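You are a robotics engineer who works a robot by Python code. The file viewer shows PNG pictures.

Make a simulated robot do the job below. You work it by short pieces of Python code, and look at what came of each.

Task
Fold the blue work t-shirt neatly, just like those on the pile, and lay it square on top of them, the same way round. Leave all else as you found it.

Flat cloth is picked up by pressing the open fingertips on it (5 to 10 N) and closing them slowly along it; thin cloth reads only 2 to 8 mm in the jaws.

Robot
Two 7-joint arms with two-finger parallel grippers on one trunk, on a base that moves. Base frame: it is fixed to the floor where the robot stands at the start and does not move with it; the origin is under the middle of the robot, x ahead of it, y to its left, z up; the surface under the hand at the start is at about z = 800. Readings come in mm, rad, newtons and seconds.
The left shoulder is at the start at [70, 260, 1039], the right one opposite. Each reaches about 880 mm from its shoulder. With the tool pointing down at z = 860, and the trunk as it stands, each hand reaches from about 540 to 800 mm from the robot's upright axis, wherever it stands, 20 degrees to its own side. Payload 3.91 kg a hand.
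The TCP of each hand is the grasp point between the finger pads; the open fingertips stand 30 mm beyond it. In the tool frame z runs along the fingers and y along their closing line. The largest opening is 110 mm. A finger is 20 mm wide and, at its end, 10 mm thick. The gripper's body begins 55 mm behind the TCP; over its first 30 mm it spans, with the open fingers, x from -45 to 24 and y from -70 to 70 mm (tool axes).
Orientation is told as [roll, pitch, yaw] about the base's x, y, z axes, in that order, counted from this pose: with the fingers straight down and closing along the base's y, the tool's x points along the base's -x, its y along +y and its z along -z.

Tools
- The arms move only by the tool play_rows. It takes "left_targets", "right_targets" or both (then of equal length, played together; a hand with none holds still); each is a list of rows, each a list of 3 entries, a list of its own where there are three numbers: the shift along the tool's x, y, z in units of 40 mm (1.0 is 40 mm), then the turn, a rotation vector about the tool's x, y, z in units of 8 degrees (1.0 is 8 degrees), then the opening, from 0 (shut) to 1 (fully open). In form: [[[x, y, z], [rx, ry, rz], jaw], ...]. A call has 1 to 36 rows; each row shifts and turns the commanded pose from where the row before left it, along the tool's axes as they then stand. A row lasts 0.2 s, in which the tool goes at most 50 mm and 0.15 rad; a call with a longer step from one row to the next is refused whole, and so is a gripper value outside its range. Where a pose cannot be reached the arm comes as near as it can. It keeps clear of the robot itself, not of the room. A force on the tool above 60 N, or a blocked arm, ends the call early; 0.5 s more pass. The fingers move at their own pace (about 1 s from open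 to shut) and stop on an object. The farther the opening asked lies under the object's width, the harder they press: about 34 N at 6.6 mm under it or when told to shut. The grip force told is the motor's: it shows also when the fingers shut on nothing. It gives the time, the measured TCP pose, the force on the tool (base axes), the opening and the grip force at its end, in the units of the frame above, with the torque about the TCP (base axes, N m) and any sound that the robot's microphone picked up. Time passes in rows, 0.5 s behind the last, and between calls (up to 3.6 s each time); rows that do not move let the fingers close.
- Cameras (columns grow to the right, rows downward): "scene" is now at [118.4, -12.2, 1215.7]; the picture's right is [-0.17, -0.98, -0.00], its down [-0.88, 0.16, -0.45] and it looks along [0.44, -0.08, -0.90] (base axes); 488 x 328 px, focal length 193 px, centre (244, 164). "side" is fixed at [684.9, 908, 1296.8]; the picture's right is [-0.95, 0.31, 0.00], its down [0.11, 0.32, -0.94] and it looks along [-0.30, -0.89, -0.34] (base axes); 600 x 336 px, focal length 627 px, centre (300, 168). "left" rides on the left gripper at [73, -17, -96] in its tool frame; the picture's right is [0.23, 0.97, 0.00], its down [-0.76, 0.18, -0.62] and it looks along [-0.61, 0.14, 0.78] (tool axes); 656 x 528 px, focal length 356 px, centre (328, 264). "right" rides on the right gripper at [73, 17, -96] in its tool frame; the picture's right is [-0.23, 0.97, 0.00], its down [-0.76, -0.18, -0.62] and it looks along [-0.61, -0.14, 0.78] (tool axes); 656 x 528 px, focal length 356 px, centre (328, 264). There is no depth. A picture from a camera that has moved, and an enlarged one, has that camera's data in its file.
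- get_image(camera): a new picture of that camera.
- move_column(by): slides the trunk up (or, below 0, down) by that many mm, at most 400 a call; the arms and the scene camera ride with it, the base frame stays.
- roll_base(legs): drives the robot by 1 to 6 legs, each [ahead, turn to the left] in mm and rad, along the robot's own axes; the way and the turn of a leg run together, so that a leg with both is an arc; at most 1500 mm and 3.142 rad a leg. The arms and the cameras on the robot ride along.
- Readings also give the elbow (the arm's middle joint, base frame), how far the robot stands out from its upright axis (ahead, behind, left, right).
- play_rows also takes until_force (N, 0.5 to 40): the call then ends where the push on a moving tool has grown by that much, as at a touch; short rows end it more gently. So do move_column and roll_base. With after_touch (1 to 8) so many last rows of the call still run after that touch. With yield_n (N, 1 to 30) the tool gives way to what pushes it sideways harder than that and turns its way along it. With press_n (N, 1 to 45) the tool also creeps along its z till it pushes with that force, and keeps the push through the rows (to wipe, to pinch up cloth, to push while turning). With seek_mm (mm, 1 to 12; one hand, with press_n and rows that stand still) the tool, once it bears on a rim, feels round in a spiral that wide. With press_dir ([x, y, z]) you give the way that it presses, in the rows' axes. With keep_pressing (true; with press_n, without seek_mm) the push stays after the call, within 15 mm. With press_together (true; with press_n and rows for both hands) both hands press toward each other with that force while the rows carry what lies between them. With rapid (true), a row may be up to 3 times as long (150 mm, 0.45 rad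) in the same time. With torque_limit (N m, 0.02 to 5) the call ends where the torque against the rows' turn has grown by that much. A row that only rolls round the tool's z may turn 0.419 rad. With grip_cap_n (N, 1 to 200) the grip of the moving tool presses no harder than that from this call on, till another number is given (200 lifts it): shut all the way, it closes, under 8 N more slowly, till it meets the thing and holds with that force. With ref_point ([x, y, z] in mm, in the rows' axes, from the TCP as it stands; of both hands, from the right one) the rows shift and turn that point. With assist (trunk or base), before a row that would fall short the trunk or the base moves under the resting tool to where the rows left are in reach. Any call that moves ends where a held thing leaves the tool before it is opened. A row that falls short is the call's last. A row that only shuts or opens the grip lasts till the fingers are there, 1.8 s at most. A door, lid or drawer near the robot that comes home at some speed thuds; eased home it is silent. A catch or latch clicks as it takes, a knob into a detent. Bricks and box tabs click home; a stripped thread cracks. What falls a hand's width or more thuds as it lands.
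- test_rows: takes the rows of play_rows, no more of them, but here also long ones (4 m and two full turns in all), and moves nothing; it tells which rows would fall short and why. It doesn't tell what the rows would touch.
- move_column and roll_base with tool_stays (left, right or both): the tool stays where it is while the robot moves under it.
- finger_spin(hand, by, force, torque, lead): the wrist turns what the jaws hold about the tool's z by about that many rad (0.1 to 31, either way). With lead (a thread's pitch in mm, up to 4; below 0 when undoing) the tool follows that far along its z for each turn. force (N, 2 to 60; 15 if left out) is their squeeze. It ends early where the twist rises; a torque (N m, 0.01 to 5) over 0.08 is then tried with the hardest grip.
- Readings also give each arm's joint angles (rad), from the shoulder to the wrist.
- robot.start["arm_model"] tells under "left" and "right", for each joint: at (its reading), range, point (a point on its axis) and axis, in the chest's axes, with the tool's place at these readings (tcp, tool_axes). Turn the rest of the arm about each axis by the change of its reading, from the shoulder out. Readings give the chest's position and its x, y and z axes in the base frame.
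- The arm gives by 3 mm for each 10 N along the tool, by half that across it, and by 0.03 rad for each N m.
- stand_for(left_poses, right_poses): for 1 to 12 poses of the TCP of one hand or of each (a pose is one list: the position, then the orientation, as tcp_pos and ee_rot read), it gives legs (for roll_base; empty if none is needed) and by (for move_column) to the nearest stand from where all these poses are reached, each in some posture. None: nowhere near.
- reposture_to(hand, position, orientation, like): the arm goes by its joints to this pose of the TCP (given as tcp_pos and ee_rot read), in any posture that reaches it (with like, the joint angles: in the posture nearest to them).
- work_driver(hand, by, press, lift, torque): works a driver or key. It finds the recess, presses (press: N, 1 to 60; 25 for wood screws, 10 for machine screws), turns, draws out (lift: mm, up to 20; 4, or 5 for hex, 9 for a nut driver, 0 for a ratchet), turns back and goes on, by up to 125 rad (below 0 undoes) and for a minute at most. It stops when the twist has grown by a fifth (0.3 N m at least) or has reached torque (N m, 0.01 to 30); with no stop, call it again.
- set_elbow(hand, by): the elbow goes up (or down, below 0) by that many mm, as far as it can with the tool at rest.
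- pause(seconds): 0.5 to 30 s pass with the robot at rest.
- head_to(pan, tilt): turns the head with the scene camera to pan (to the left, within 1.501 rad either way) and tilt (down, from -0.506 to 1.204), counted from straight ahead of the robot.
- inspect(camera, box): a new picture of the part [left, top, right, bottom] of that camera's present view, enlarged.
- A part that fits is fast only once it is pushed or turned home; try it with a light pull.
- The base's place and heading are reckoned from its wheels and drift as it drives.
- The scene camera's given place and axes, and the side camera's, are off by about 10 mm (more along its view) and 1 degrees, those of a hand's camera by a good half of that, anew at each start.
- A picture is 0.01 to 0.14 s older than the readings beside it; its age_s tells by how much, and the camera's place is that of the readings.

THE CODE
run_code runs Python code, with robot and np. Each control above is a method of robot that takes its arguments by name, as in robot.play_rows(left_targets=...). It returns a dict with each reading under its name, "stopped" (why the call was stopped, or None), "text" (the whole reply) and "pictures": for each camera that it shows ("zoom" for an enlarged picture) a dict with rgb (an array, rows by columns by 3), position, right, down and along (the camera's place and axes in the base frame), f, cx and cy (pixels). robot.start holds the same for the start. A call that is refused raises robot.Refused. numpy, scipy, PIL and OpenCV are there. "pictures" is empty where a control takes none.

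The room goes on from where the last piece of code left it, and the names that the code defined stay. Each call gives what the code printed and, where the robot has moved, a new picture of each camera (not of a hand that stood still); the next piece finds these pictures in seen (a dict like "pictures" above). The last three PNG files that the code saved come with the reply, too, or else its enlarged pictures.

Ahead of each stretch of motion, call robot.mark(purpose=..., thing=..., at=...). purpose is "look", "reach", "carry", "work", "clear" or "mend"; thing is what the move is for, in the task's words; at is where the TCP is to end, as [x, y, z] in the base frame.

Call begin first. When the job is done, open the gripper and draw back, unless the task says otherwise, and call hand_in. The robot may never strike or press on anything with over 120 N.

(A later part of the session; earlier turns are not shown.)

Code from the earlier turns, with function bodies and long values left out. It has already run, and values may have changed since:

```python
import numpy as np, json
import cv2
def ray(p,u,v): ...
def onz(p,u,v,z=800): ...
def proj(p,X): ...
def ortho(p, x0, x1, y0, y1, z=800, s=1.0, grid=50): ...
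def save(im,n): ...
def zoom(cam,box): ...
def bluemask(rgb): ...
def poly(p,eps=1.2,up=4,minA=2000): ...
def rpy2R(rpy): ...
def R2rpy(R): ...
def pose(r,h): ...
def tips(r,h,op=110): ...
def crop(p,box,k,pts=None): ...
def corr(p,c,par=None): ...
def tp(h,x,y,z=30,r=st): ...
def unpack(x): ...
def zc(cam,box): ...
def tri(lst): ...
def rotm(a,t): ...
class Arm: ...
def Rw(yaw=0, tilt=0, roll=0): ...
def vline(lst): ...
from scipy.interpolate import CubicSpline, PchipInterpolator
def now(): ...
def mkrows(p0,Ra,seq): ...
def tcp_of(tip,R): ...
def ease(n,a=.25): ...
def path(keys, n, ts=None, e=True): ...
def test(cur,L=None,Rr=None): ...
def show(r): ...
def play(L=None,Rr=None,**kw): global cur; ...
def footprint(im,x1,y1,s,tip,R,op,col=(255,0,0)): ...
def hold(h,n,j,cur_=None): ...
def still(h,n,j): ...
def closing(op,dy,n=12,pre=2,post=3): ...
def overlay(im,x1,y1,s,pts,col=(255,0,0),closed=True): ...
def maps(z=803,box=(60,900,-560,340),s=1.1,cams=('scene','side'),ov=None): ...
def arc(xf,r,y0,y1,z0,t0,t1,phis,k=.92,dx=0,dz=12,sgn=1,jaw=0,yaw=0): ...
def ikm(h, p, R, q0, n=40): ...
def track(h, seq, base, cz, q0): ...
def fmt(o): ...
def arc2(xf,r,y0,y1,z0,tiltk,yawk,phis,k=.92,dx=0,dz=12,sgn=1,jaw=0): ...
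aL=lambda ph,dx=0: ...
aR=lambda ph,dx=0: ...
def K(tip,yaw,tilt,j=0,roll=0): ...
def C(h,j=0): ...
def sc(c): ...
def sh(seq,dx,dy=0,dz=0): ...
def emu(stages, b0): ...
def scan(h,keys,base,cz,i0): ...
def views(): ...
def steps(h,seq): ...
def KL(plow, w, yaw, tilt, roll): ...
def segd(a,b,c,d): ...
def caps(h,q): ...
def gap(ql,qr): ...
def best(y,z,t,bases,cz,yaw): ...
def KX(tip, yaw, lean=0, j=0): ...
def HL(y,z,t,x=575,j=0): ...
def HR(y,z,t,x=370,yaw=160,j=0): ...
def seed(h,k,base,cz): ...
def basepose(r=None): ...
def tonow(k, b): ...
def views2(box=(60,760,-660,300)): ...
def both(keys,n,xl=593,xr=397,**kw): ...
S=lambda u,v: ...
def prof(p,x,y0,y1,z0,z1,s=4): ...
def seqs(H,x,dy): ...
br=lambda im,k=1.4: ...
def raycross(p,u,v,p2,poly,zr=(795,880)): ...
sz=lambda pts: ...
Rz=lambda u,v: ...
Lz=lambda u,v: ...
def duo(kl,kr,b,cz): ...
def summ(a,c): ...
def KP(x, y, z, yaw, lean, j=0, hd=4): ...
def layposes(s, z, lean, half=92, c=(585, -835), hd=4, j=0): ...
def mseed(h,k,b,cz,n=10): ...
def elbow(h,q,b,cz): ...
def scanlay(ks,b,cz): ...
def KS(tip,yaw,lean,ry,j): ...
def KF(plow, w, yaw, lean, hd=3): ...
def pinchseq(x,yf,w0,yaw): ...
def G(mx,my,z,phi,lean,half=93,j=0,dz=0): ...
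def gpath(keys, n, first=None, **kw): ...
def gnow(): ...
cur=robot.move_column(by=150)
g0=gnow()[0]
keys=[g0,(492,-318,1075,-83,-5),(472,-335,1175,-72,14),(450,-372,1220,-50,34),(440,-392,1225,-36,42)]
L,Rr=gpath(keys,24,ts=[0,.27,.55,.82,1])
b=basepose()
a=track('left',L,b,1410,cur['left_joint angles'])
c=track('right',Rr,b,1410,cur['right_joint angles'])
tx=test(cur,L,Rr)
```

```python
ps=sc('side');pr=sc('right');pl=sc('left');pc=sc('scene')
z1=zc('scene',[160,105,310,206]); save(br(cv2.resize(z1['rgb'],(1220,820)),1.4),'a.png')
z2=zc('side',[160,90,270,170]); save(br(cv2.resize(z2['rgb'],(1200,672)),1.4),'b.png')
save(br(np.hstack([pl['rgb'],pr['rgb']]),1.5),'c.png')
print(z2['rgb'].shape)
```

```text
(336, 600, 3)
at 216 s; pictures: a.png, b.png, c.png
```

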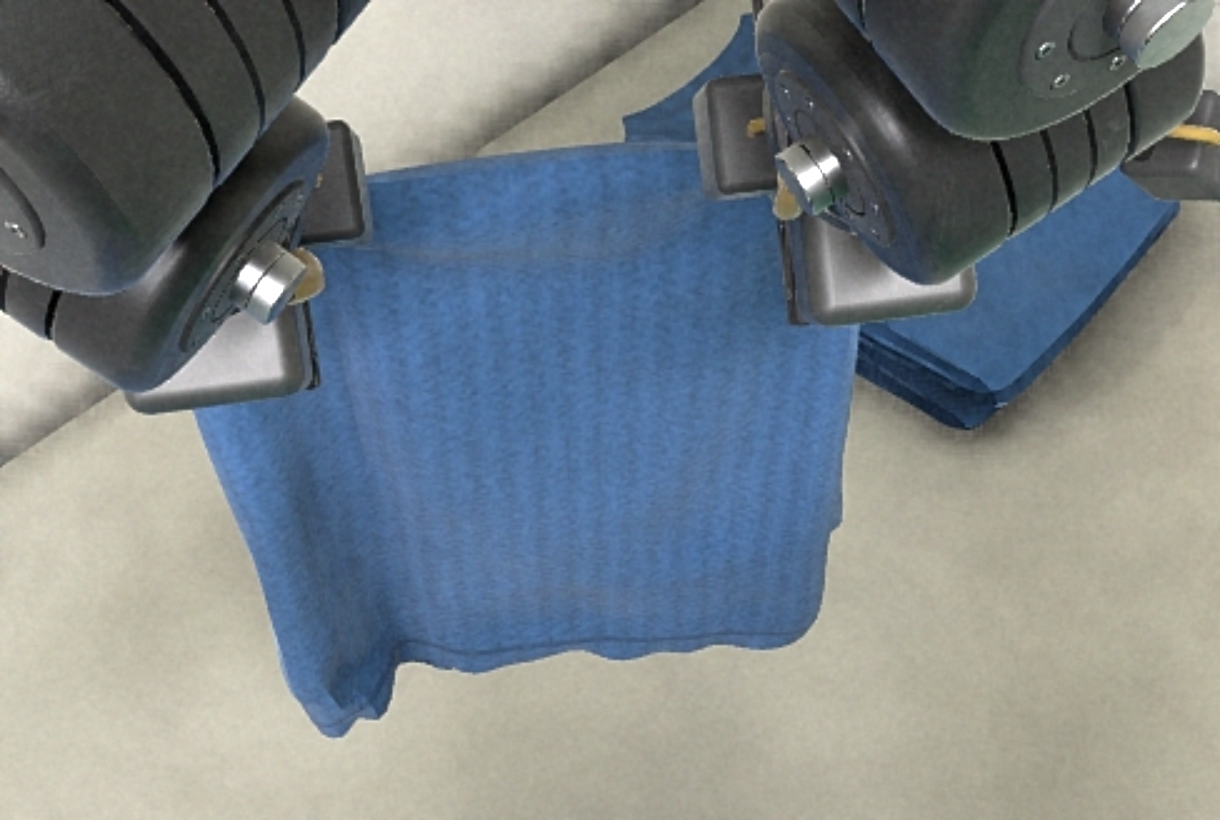

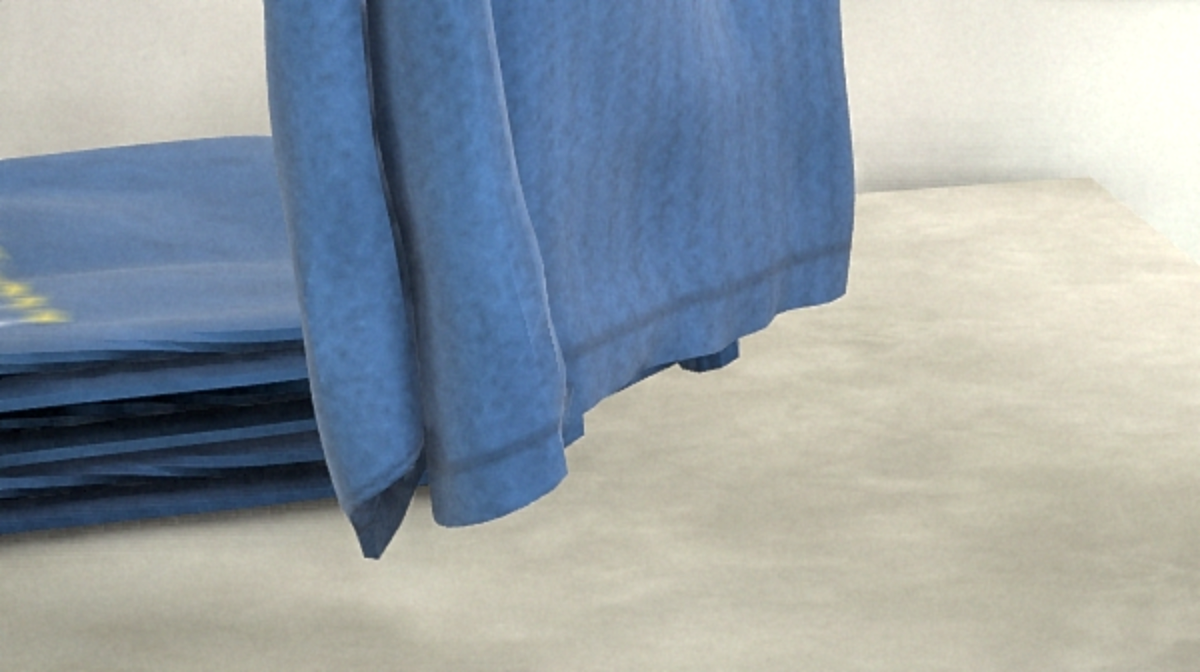

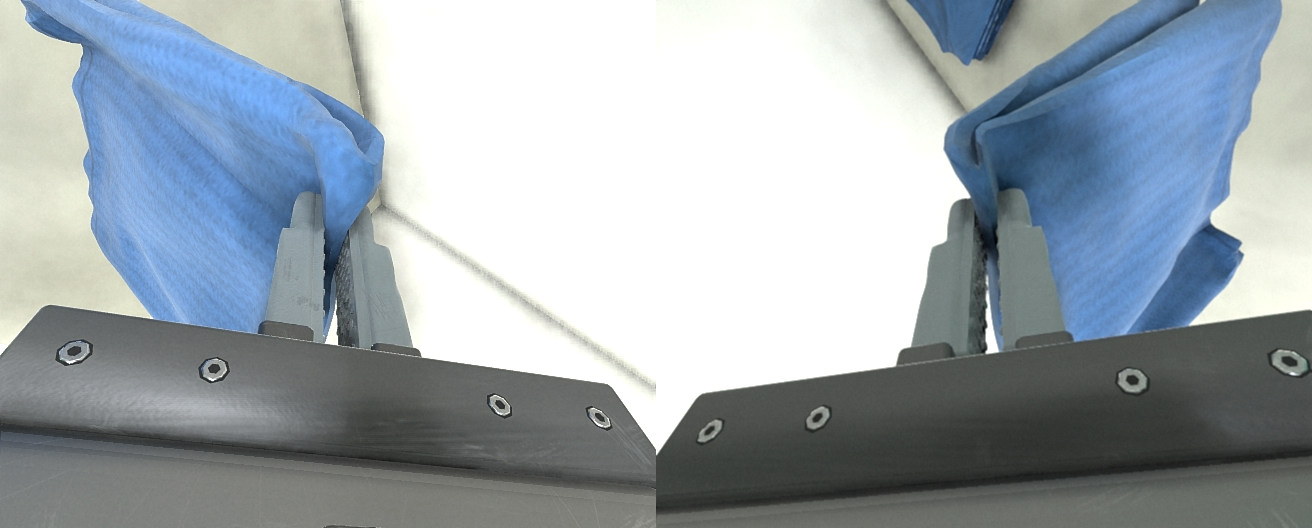

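```python
def onplane(p,u,v,o,nrm):
    d=ray(p,u,v); c=np.array(p['position']); t=((np.array(o)-c)@nrm)/(d@nrm); return (c+t*d).round(1)
g=gnow()[0]; u=np.array([np.cos(np.radians(g[3])),np.sin(np.radians(g[3])),0]); nn=np.array([-u[1],u[0],0]); m=np.array(g[:3])
rel=lambda X:np.array([(X-m)@u,(X-m)@nn,X[2]-m[2]]).round(0)
print('collar tip',rel(onplane(z2,372/2,558/2,m+u*12,u)),'right hem corner',rel(onplane(z2,846/2,294/2,m,u)))
X,e=tri([(z2,846/2,294/2),(z1,815/2.5,628/2.5)]); print('right hem corner',rel(X),e)
X,e=tri([(z2,566/2,474/2),(z1,335/2.5,738/2.5)]); print('left hem corner',rel(X),e)
print('post on the floor',onz(ps,590,270,0))
save(ortho(pc,-500,500,-1150,300,z=0,s=.7,grid=100),'a.png')
save(cv2.resize(zoom('side',[420,130,600,336])['rgb'],(900,700)),'b.png')
def simlegs(b,legs):
    x,y,h=b[0],b[1],np.radians(b[2]);o=[]
    for d,a in legs:
        for i in range(10):
            x+=d/10*np.cos(h+a/20);y+=d/10*np.sin(h+a/20);h+=a/10;o.append((x,y,np.degrees(h)))
    return np.array(o)
legs=[[-120,np.radians(-48)],[395,0],[128,np.radians(54)]]
o=simlegs(basepose(),legs); print(o[[9,19,29]].round(1),'corner max',(o[:,0]+90*np.abs(np.sin(np.radians(o[:,2])))-50*np.cos(np.radians(o[:,2]))).max(),'leg',np.hypot(o[:,0]-165,o[:,1]-335).min())
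```

```text
collar tip [  12.  101. -321.] right hem corner [   0. -171. -322.]
right hem corner [ -20. -118. -306.] [array([-3.7, -1.8]), array([0.7, 1.7])]
left hem corner [ -50.  122. -287.] [array([-1.6, -0.8]), array([0.3, 0.7])]
post on the floor [-1310.27735382  -996.7907141      0.        ]
[[ -14.    53.3  -89.1]
 [  -8.  -341.6  -89.1]
 [  49.6 -450.7  -35.1]] corner max 81.20092101276487 leg 333.7273809823249
at 216 s; pictures: a.png, b.png
```

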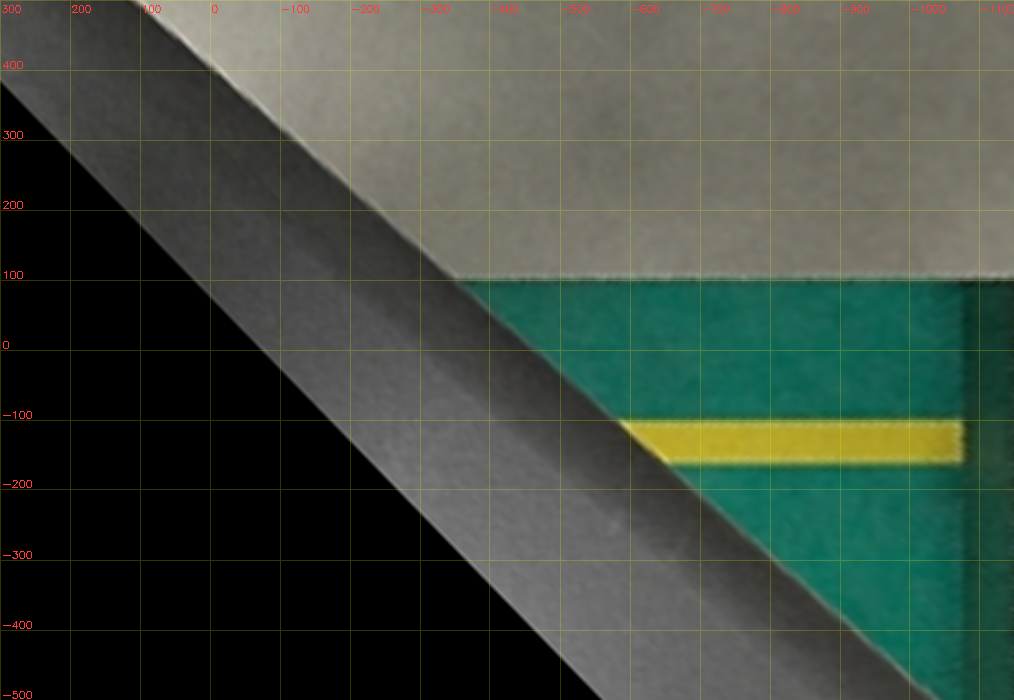

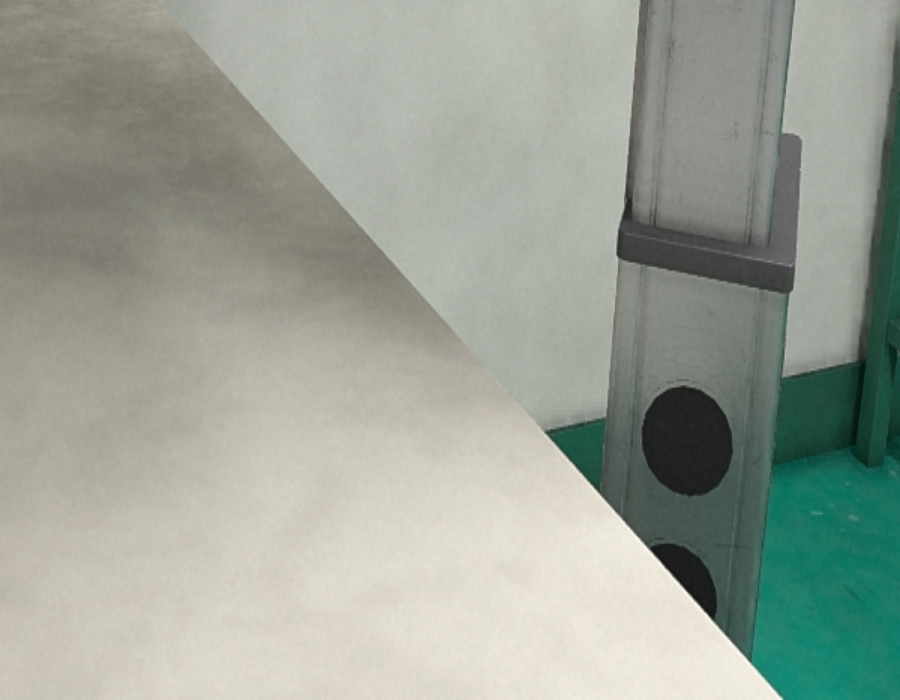

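```python
robot.mark(purpose='carry',thing='folded blue work t-shirt',at=[470,-735,1248])
cur=robot.roll_base(legs=[[-120,float(np.radians(-48))],[398,0],[124,float(np.radians(54))]]); show(cur); print(basepose(),gnow())
```

```text
t 224.1 stopped None base [40.7, -445.8, -0.65] chest [42.0, -444.8, 1410.2]
left tip [ 518.9 -675.  1225.6] tcp_pos=[501.9, -664.5, 1247.9] ee_rot=[0.731, 0.002, -2.126] contact_force=[-0.4, -0.5, -1.0] opening=7.3 grasp_force=24.8 q [2.199, -0.01, -2.142, 2.279, -1.237, -0.401, 2.32] elbow [488.0, -493.0, 1619.0]
right tip [ 419.9 -833.5 1225.8] tcp_pos=[402.7, -823.0, 1248.1] ee_rot=[-0.735, -0.004, 1.019] contact_force=[0.7, 0.5, -0.3] opening=6.8 grasp_force=15.2 q [2.131, 0.101, -2.079, 2.238, -1.187, -0.49, 2.009] elbow [197.0, -902.0, 1599.0]
(42.0, -444.8, np.float64(-37.03375985124147)) ([469.4, -754.2, 1225.7, -32.0, 41.9], 186.9)
at 224 s; pictures: scene, right, left, side
```

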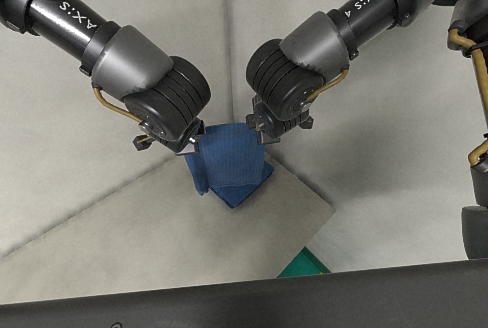

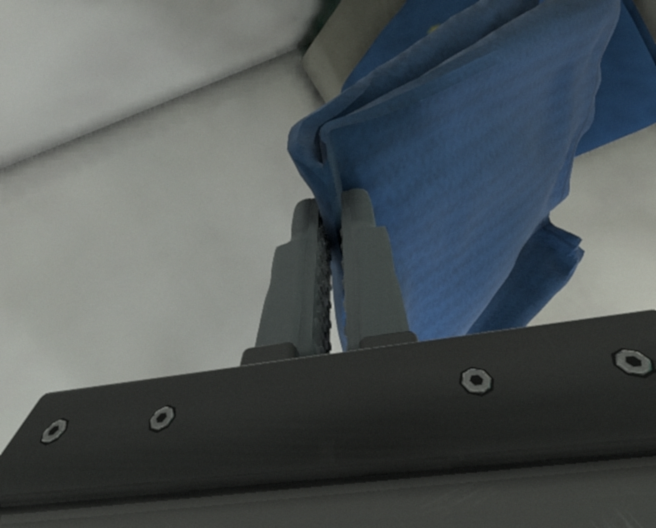

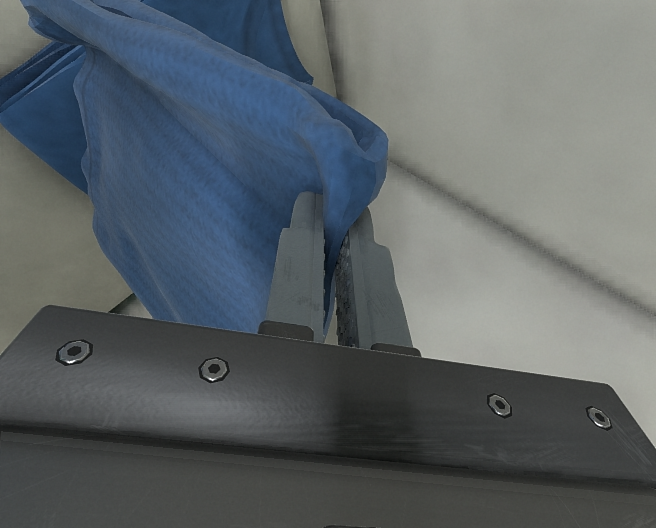

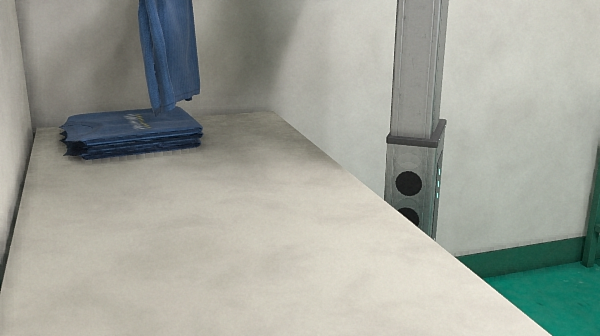

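```python
ps=sc('side');pr=sc('right');pl=sc('left');pc=sc('scene')
z1=zc('scene',[150,100,380,290])
save(br(np.hstack([ortho(z1,60,900,-1120,-520,z=801,s=1.1),ortho(z1,60,900,-1120,-520,z=855,s=1.1)]),1.2),'a.png')
save(br(np.hstack([ortho(pl,340,900,-1120,-620,z=855,s=1.3),ortho(pr,340,900,-1120,-620,z=855,s=1.3)]),1.4),'b.png')
z2=zc('side',[45,75,225,176]); save(br(cv2.resize(z2['rgb'],(1400,784)),1.4),'c.png')
```

```text
at 225 s; pictures: a.png, b.png, c.png
```

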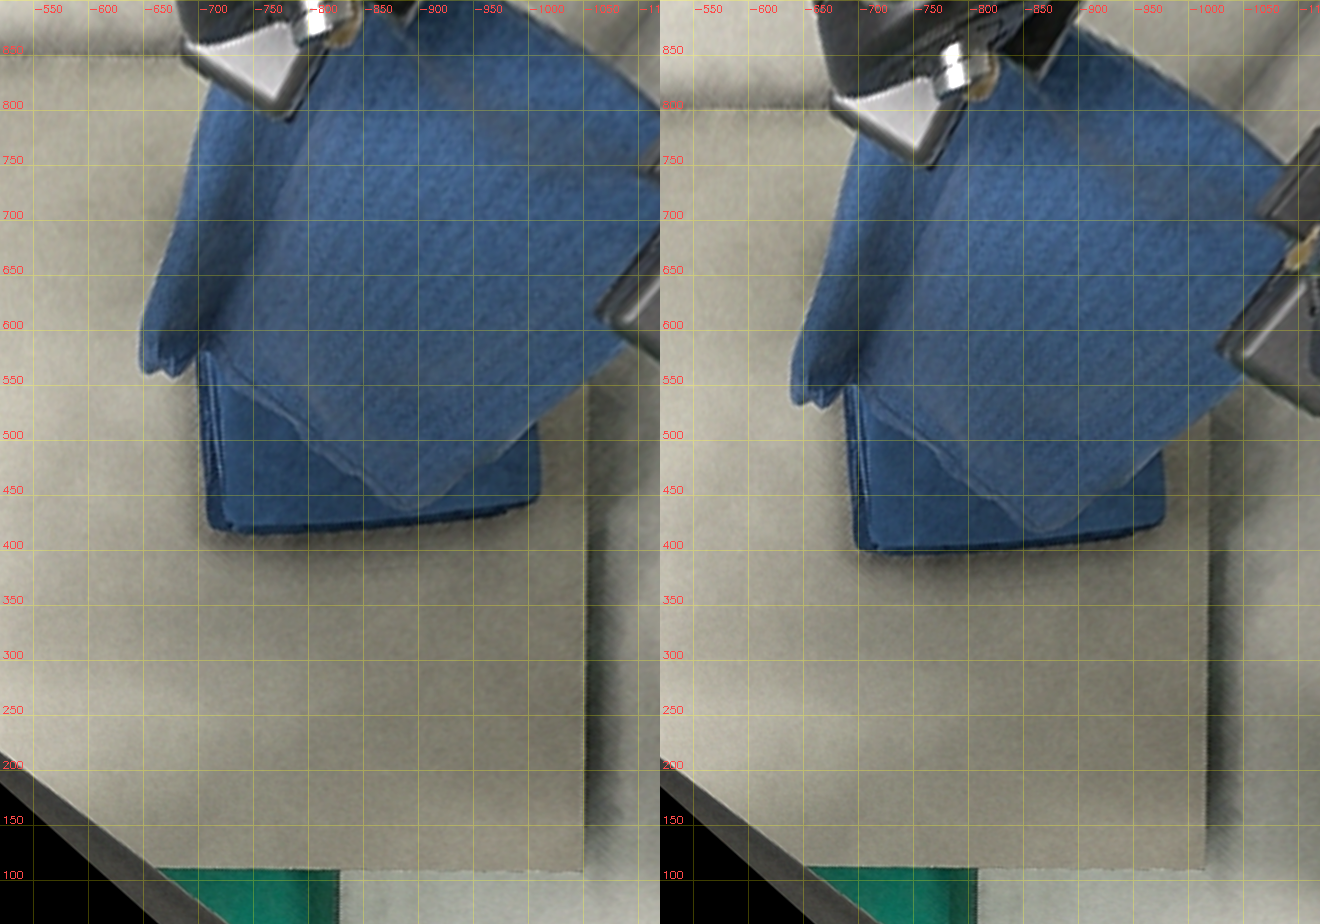

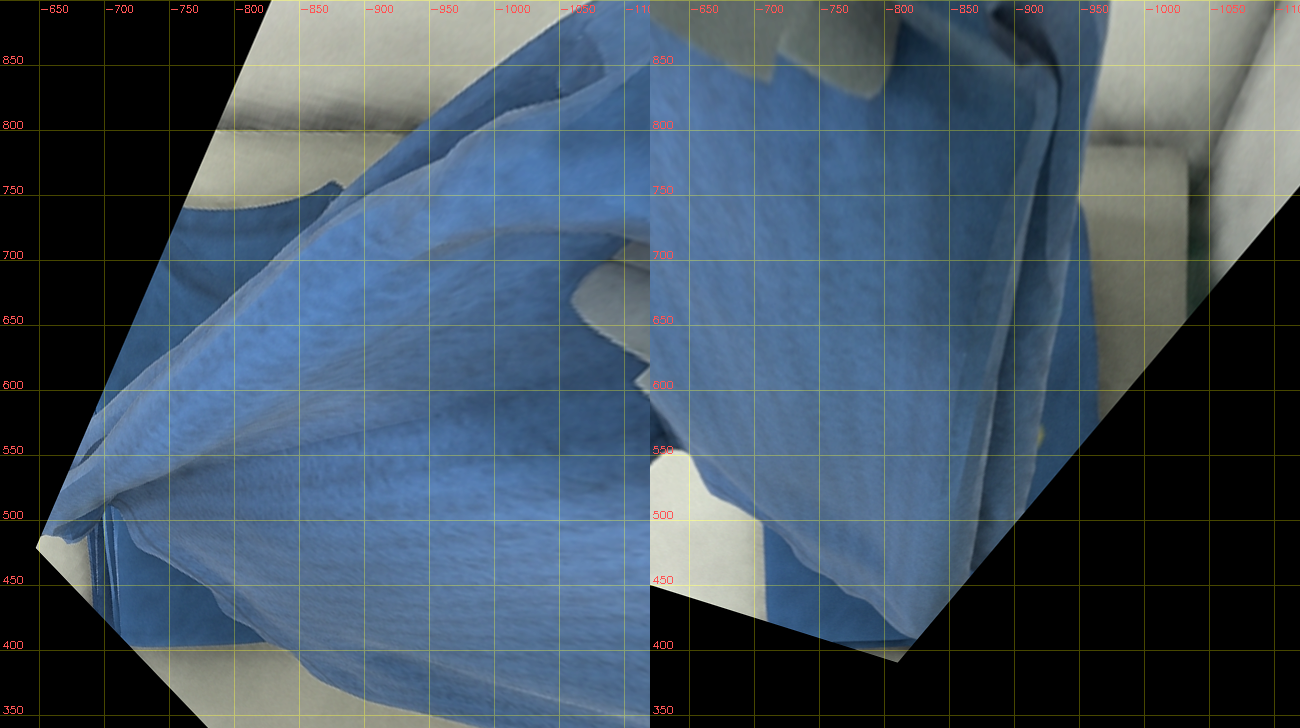

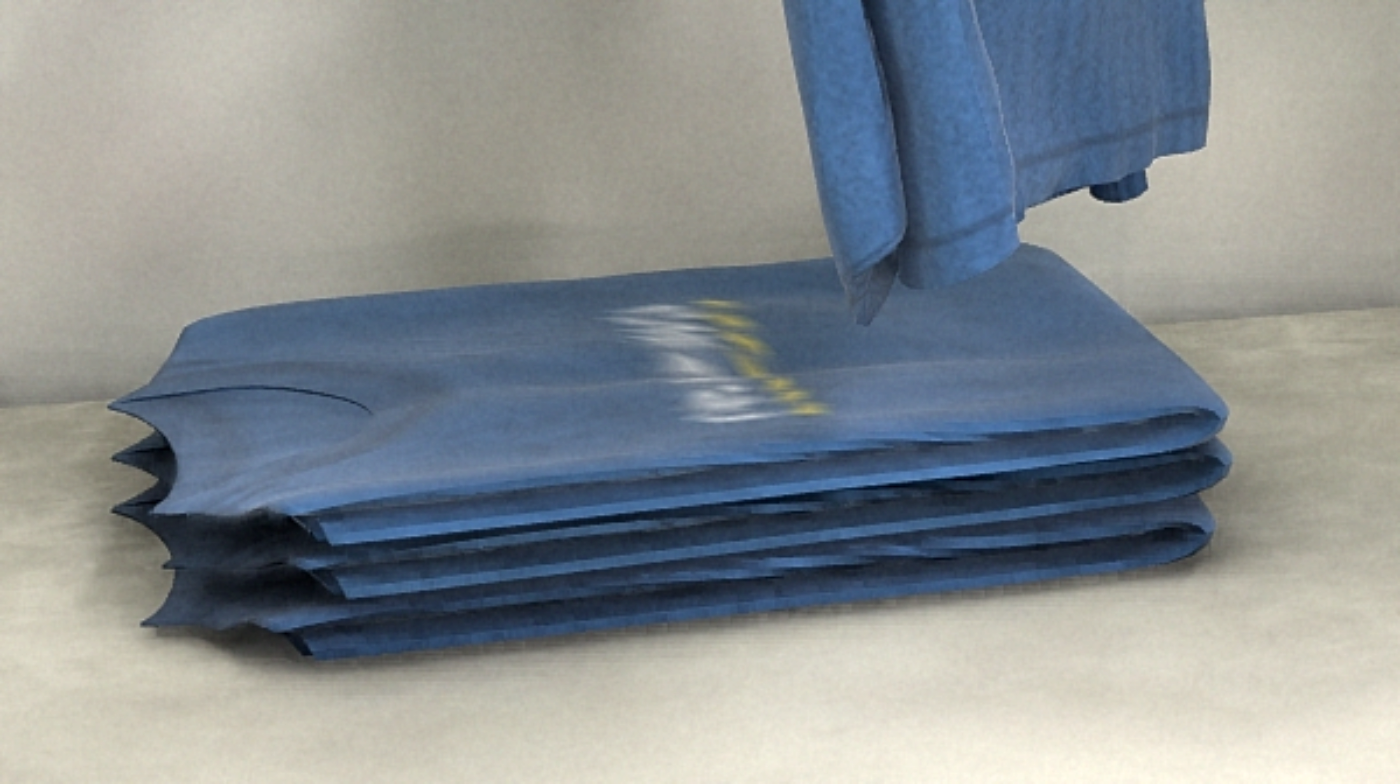

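```python
def PS(s,z,lean,phi=4,dz=0,off=0,half=93,j=0):
    a=np.radians(4); return (585+s*np.cos(a)-off*np.sin(a),-833+s*np.sin(a)+off*np.cos(a),z,phi,lean,half,j,dz)
g0=list(gnow()[0])+[93.3,0,0]
b=basepose()
for ln,sm in [(60,180),(66,185),(72,185),(72,195)]:
    keys=[g0,(580,-795,1226,-14,52,93,0,-7),PS(130,1222,ln-4,0,-12),PS(sm,1205,ln,3,-12),PS(sm,1140,ln,4,-8)]
    L,Rr=gpath(keys,22,ts=[0,.3,.6,.8,1])
    a=track('left',L,b,1410,cur['left_joint angles']);c=track('right',Rr,b,1410,cur['right_joint angles']); print(ln,sm);print(fmt(a));print(fmt(c));print([int(gap(x[2],y[2])) for x,y in zip(a,c)])
    print(steps('left',L),steps('right',Rr),test(cur,L,Rr)[:400])
```

```text
60 180
 0.244  0.264  0.294  0.285  0.255  0.235  0.215  0.205  0.195  0.185  0.175  0.165  0.155  0.155  0.155  0.145  0.145  0.145  0.145  0.145  0.155  0.155
 0.294  0.324  0.364  0.424  0.504  0.585  0.655  0.715  0.742  0.702  0.652  0.582  0.512  0.442  0.352  0.282  0.262  0.232  0.174   X      X      X   
[47, 49, 52, 59, 66, 71, 72, 73, 74, 75, 76, 76, 75, 70, 60, 50, 46, 43, 38, 44, 43, 39]
[23.61   0.066] [33.087  0.066] right hand would fall short: row 20, 22 (row 20: the arm is stretched; short by 7.0 mm and 0.0 rad; the last pose is in reach with the trunk moved by -50.0 mm; with assist the robot looks for a place from which the rows are in reach)
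66 185
 0.244  0.274  0.304  0.295  0.265  0.245  0.225  0.195  0.175  0.155  0.135  0.115  0.115  0.105  0.105  0.105  0.105  0.105  0.105  0.105  0.115  0.115
 0.304  0.324  0.374  0.434  0.514  0.575  0.645  0.725  0.762  0.732  0.692  0.632  0.572  0.492  0.412  0.332  0.312  0.272  0.222   X      X      X   
[47, 50, 54, 60, 67, 71, 72, 72, 73, 73, 73, 74, 72, 69, 63, 54, 49, 44, 39, 34, 39, 40]
[22.971  0.065] [32.372  0.065] right hand would fall short: row 21 (row 21: the arm is stretched; short by 12.0 mm and 0.0 rad; the last pose is in reach with the trunk moved by -50.0 mm; with assist the robot looks for a place from which the rows are in reach)
72 185
 0.254  0.274  0.304  0.295  0.275  0.245  0.225  0.195  0.165  0.125  0.095  0.065  0.055  0.055  0.055  0.055  0.055  0.055  0.055  0.055  0.065  0.065
 0.304  0.334  0.374  0.434  0.515  0.575  0.645  0.725  0.772  0.762  0.722  0.662  0.602  0.532  0.452  0.382  0.362  0.332  0.292  0.154   X      X   
[48, 50, 55, 61, 67, 72, 72, 72, 72, 71, 71, 70, 69, 65, 60, 55, 52, 47, 41, 29, 37, 20]
[22.713  0.08 ] [32.029  0.08 ] right hand would fall short: row 21 (row 21: the arm is stretched; short by 9.0 mm and 0.0 rad; the last pose is in reach with the trunk moved by -50.0 mm; with assist the robot looks for a place from which the rows are in reach)
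72 195
 0.254  0.274  0.304  0.295  0.275  0.245  0.225  0.195  0.165  0.125  0.095  0.065  0.055  0.055  0.065  0.075  0.075  0.075  0.075  0.075  0.085  0.085
 0.304  0.334  0.374  0.434  0.515  0.575  0.645  0.725  0.772  0.762  0.722  0.672  0.602  0.522  0.412  0.312  0.272  0.114   X      X      X      X   
[48, 50, 55, 61, 67, 72, 72, 72, 72, 71, 71, 70, 69, 65, 58, 49, 42, 29, 23, 29, 30, 30]
[22.262  0.08 ] [31.403  0.08 ] right hand would fall short: row 19, 20, 22 (row 19: the arm is stretched; short by 16.0 mm and 0.0 rad; the last pose is in reach with the trunk moved by -100.0 mm; with assist the robot looks for a place from which the rows are in reach)
at 225 s; pictures: scene, side
```

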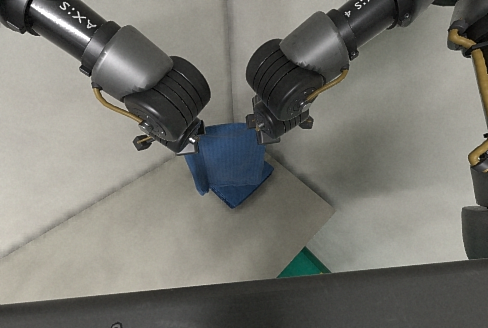

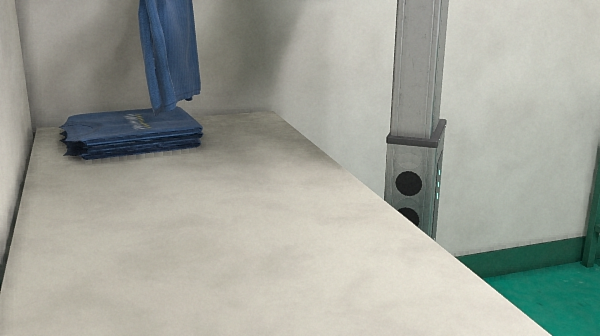

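```python
keys=[g0,(580,-795,1226,-14,52,93,0,-7),PS(130,1222,58,0,-12),PS(184,1208,63,3,-12)]
L,Rr=gpath(keys,18,ts=[0,.38,.75,1])
a=track('left',L,b,1410,cur['left_joint angles']);c=track('right',Rr,b,1410,cur['right_joint angles']); print(summ(a,c)); print(steps('left',L),steps('right',Rr),test(cur,L,Rr)[:300])
ql,qr=a[-1][2],c[-1][2]
lay=[(184,1138,63,3,-10),(150,1120,58,3,-7),(110,1105,53,3,-7),(60,1070,47,3,-7),(0,1020,40,2,-6),(-60,965,33,1.5,-5),(-115,912,27,1,-3),(-156,872,24,.5,0),(-200,880,22,.5,0)]
for hd,cz in [(-37,1345),(-37,1410),(-45,1345),(-50,1345)]:
    bb=(b[0],b[1],hd); P=[G(*PS(*k)) for k in lay]
    a=track('left',[p[0] for p in P],bb,cz,ql);c=track('right',[p[1] for p in P],bb,cz,qr)
    print(hd,cz,summ(a,c),[int(elbow('right',x[2],bb,cz)[1]) for x in c])
```

```text
L  0.244  0.274  0.305  0.285  0.255  0.235  0.215  0.195  0.185  0.175  0.155  0.155  0.145  0.135  0.135  0.135  0.125  0.125 | R  0.294  0.324  0.374  0.444  0.524  0.595  0.665  0.725  0.742  0.712  0.652  0.592  0.522  0.462  0.392  0.342  0.302  0.292 | gap 48
[23.188  0.064] [32.491  0.064] every row is in reach
-37 1345 L  0.125  0.135  0.145  0.165  0.142  0.122  0.102  0.082  0.032 | R  0.282  0.432  0.542  0.642  0.732  0.755  0.725  0.735  0.695 | gap 49 [-858, -904, -938, -966, -990, -1004, -1012, -1017, -1034]
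-37 1410 L  0.145  0.145  0.145  0.155  0.142  0.132  0.122  0.112  0.052 | R   X     0.372  0.512  0.612  0.712  0.782  0.795  0.805  0.775 | gap 32 [-798, -883, -925, -954, -976, -989, -994, -995, -1016]
-45 1345 L  0.075  0.095  0.105  0.135  0.175  0.215  0.202  0.172  0.122 | R   X      X     0.222  0.382  0.512  0.592  0.652  0.702  0.685 | gap 26 [-789, -791, -870, -916, -948, -968, -979, -986, -1007]
-50 1345 L  0.045  0.055  0.085  0.113  0.153  0.203  0.235  0.245  0.182 | R   X      X      X     0.182  0.352  0.452  0.522  0.582  0.672 | gap 24 [-779, -791, -805, -871, -916, -939, -953, -961, -986]
at 225 s; pictures: scene, side
```

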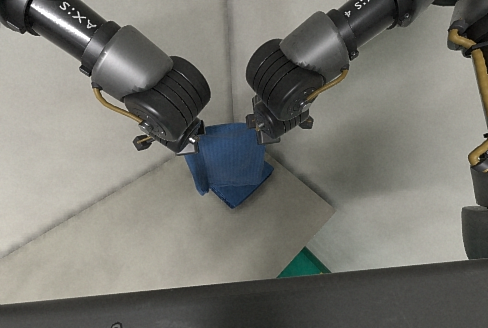

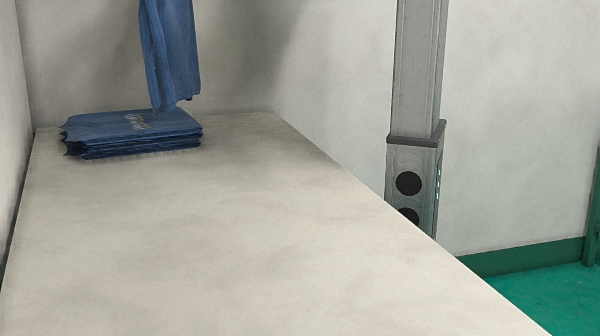

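```python
robot.mark(purpose='carry',thing='folded blue work t-shirt',at=[742,-822,1222])
play(L,Rr); print(gnow())
ps=sc('side');pr=sc('right');pl=sc('left');pc=sc('scene')
z2=zc('side',[20,20,240,176]); save(br(cv2.resize(z2['rgb'],(1400,784)),1.4),'c.png')
z1=zc('scene',[140,80,320,220]); save(br(cv2.resize(z1['rgb'],(1220,820)),1.3),'a.png')
```

```text
t 230.1 stopped None base [40.7, -445.8, -0.65] chest [41.7, -445.2, 1410.1]
left tip [ 763.  -726.9 1197. ] tcp_pos=[736.3, -728.2, 1210.6] ee_rot=[1.1, -0.003, -1.52] contact_force=[-0.5, -0.4, -0.9] opening=7.3 grasp_force=24.2 q [1.819, -0.138, -2.423, 1.187, -1.339, -0.435, 2.101] elbow [503.0, -558.0, 1479.0]
right tip [ 773.2 -913.2 1220.9] tcp_pos=[746.5, -914.5, 1234.5] ee_rot=[-1.101, 0.004, 1.623] contact_force=[0.3, 0.6, -0.5] opening=6.8 grasp_force=15.7 q [1.562, -0.119, -2.093, 0.492, -0.148, 0.216, 0.394] elbow [281.0, -862.0, 1391.9]
  > left joints allow a turn about the tool's z of: [5.061, -0.873]
  > right joints allow a turn about the tool's z of: [3.491, -3.84]
([768.1, -820.0, 1209.0, 3.1, 63.0], 188.1)
at 231 s; pictures: scene, right, left, side, c.png, a.png
```

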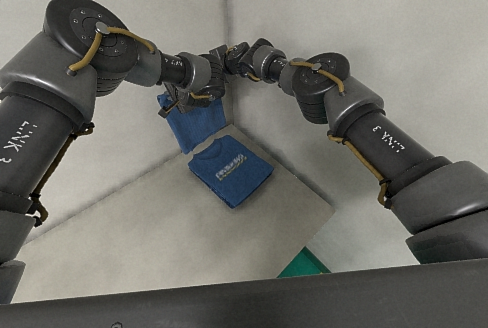

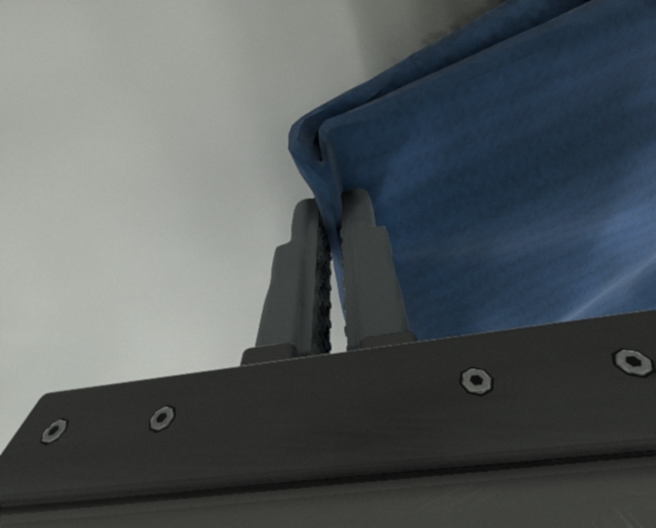

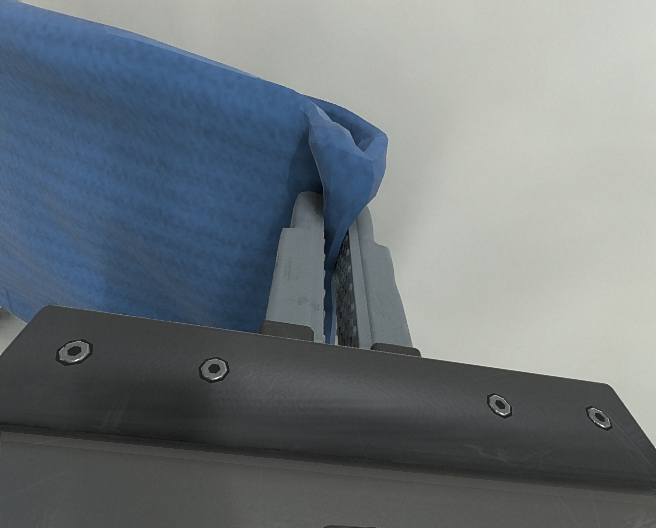

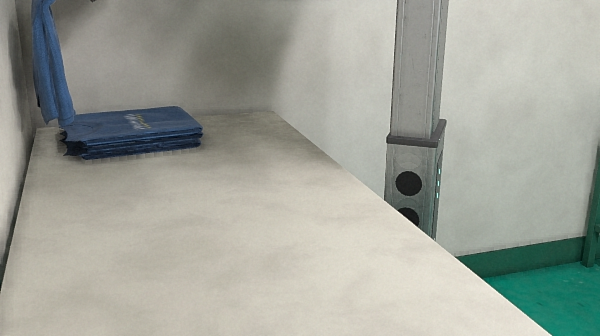

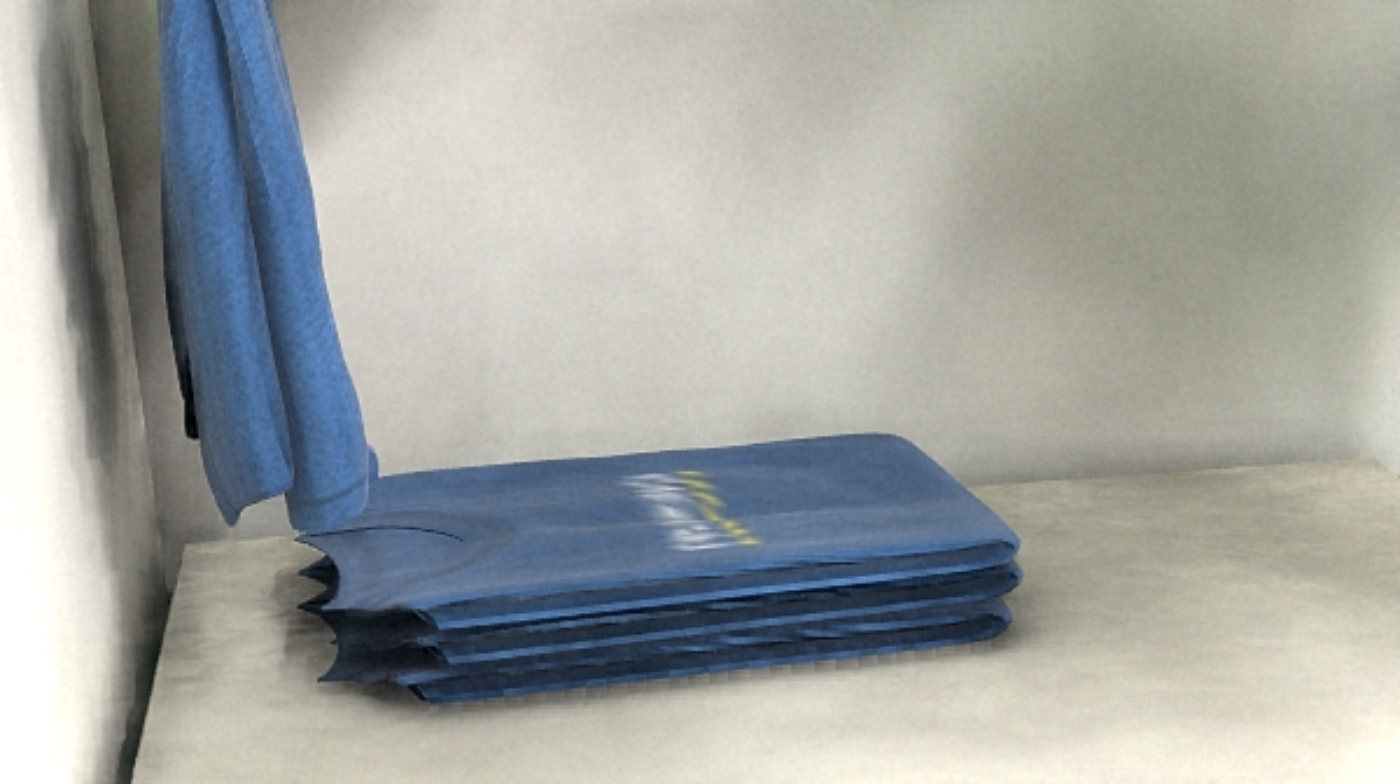

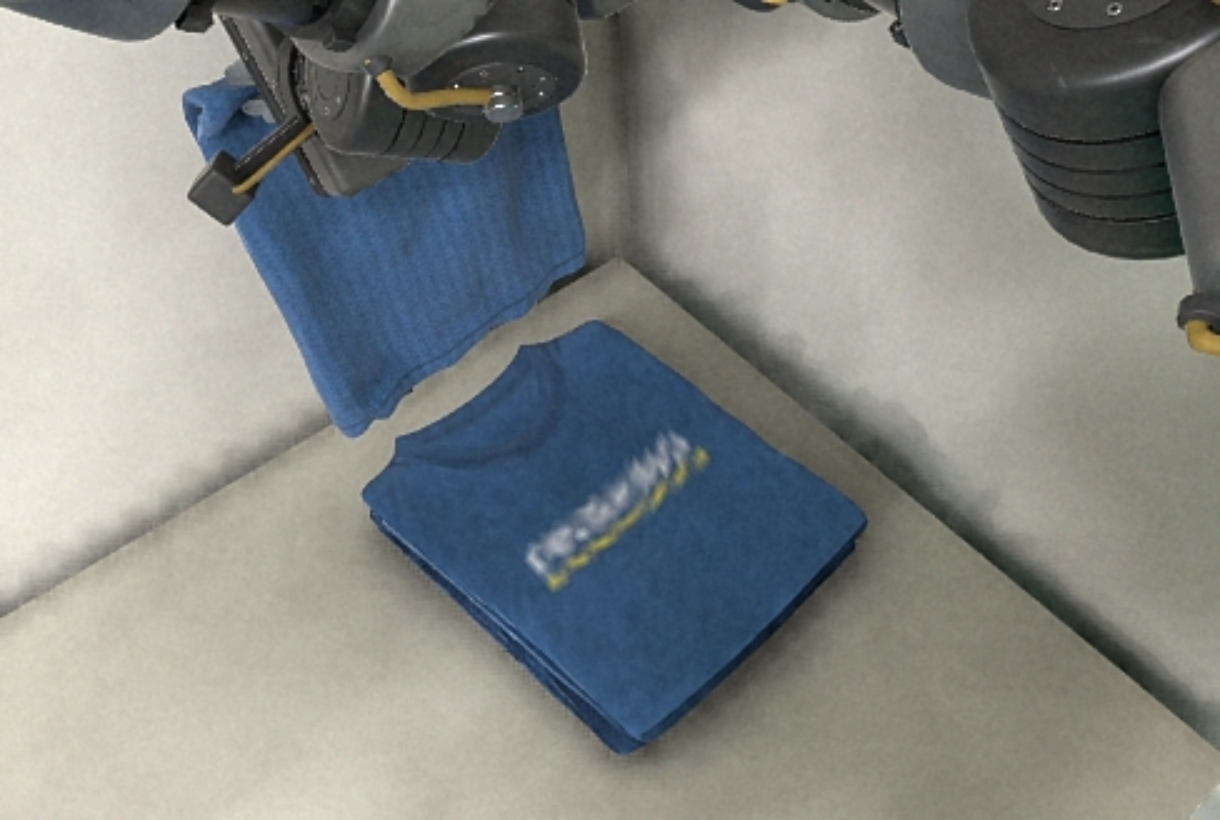

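```python
za=zc('scene',[175,120,285,215]); o=ortho(za,360,820,-1030,-640,z=853,s=2.0,grid=50); save(br(o,1.2),'a.png')
zb=zc('scene',[165,110,245,164]); save(br(cv2.resize(zb['rgb'],(1220,820)),1.4),'b.png')
zs=zc('side',[25,80,125,160]); print(zs['rgb'].shape); save(br(cv2.resize(zs['rgb'],(zs['rgb'].shape[1]*2,zs['rgb'].shape[0]*2)),1.5),'c.png')
```

```text
(336, 600, 3)
at 231 s; pictures: a.png, b.png, c.png
```

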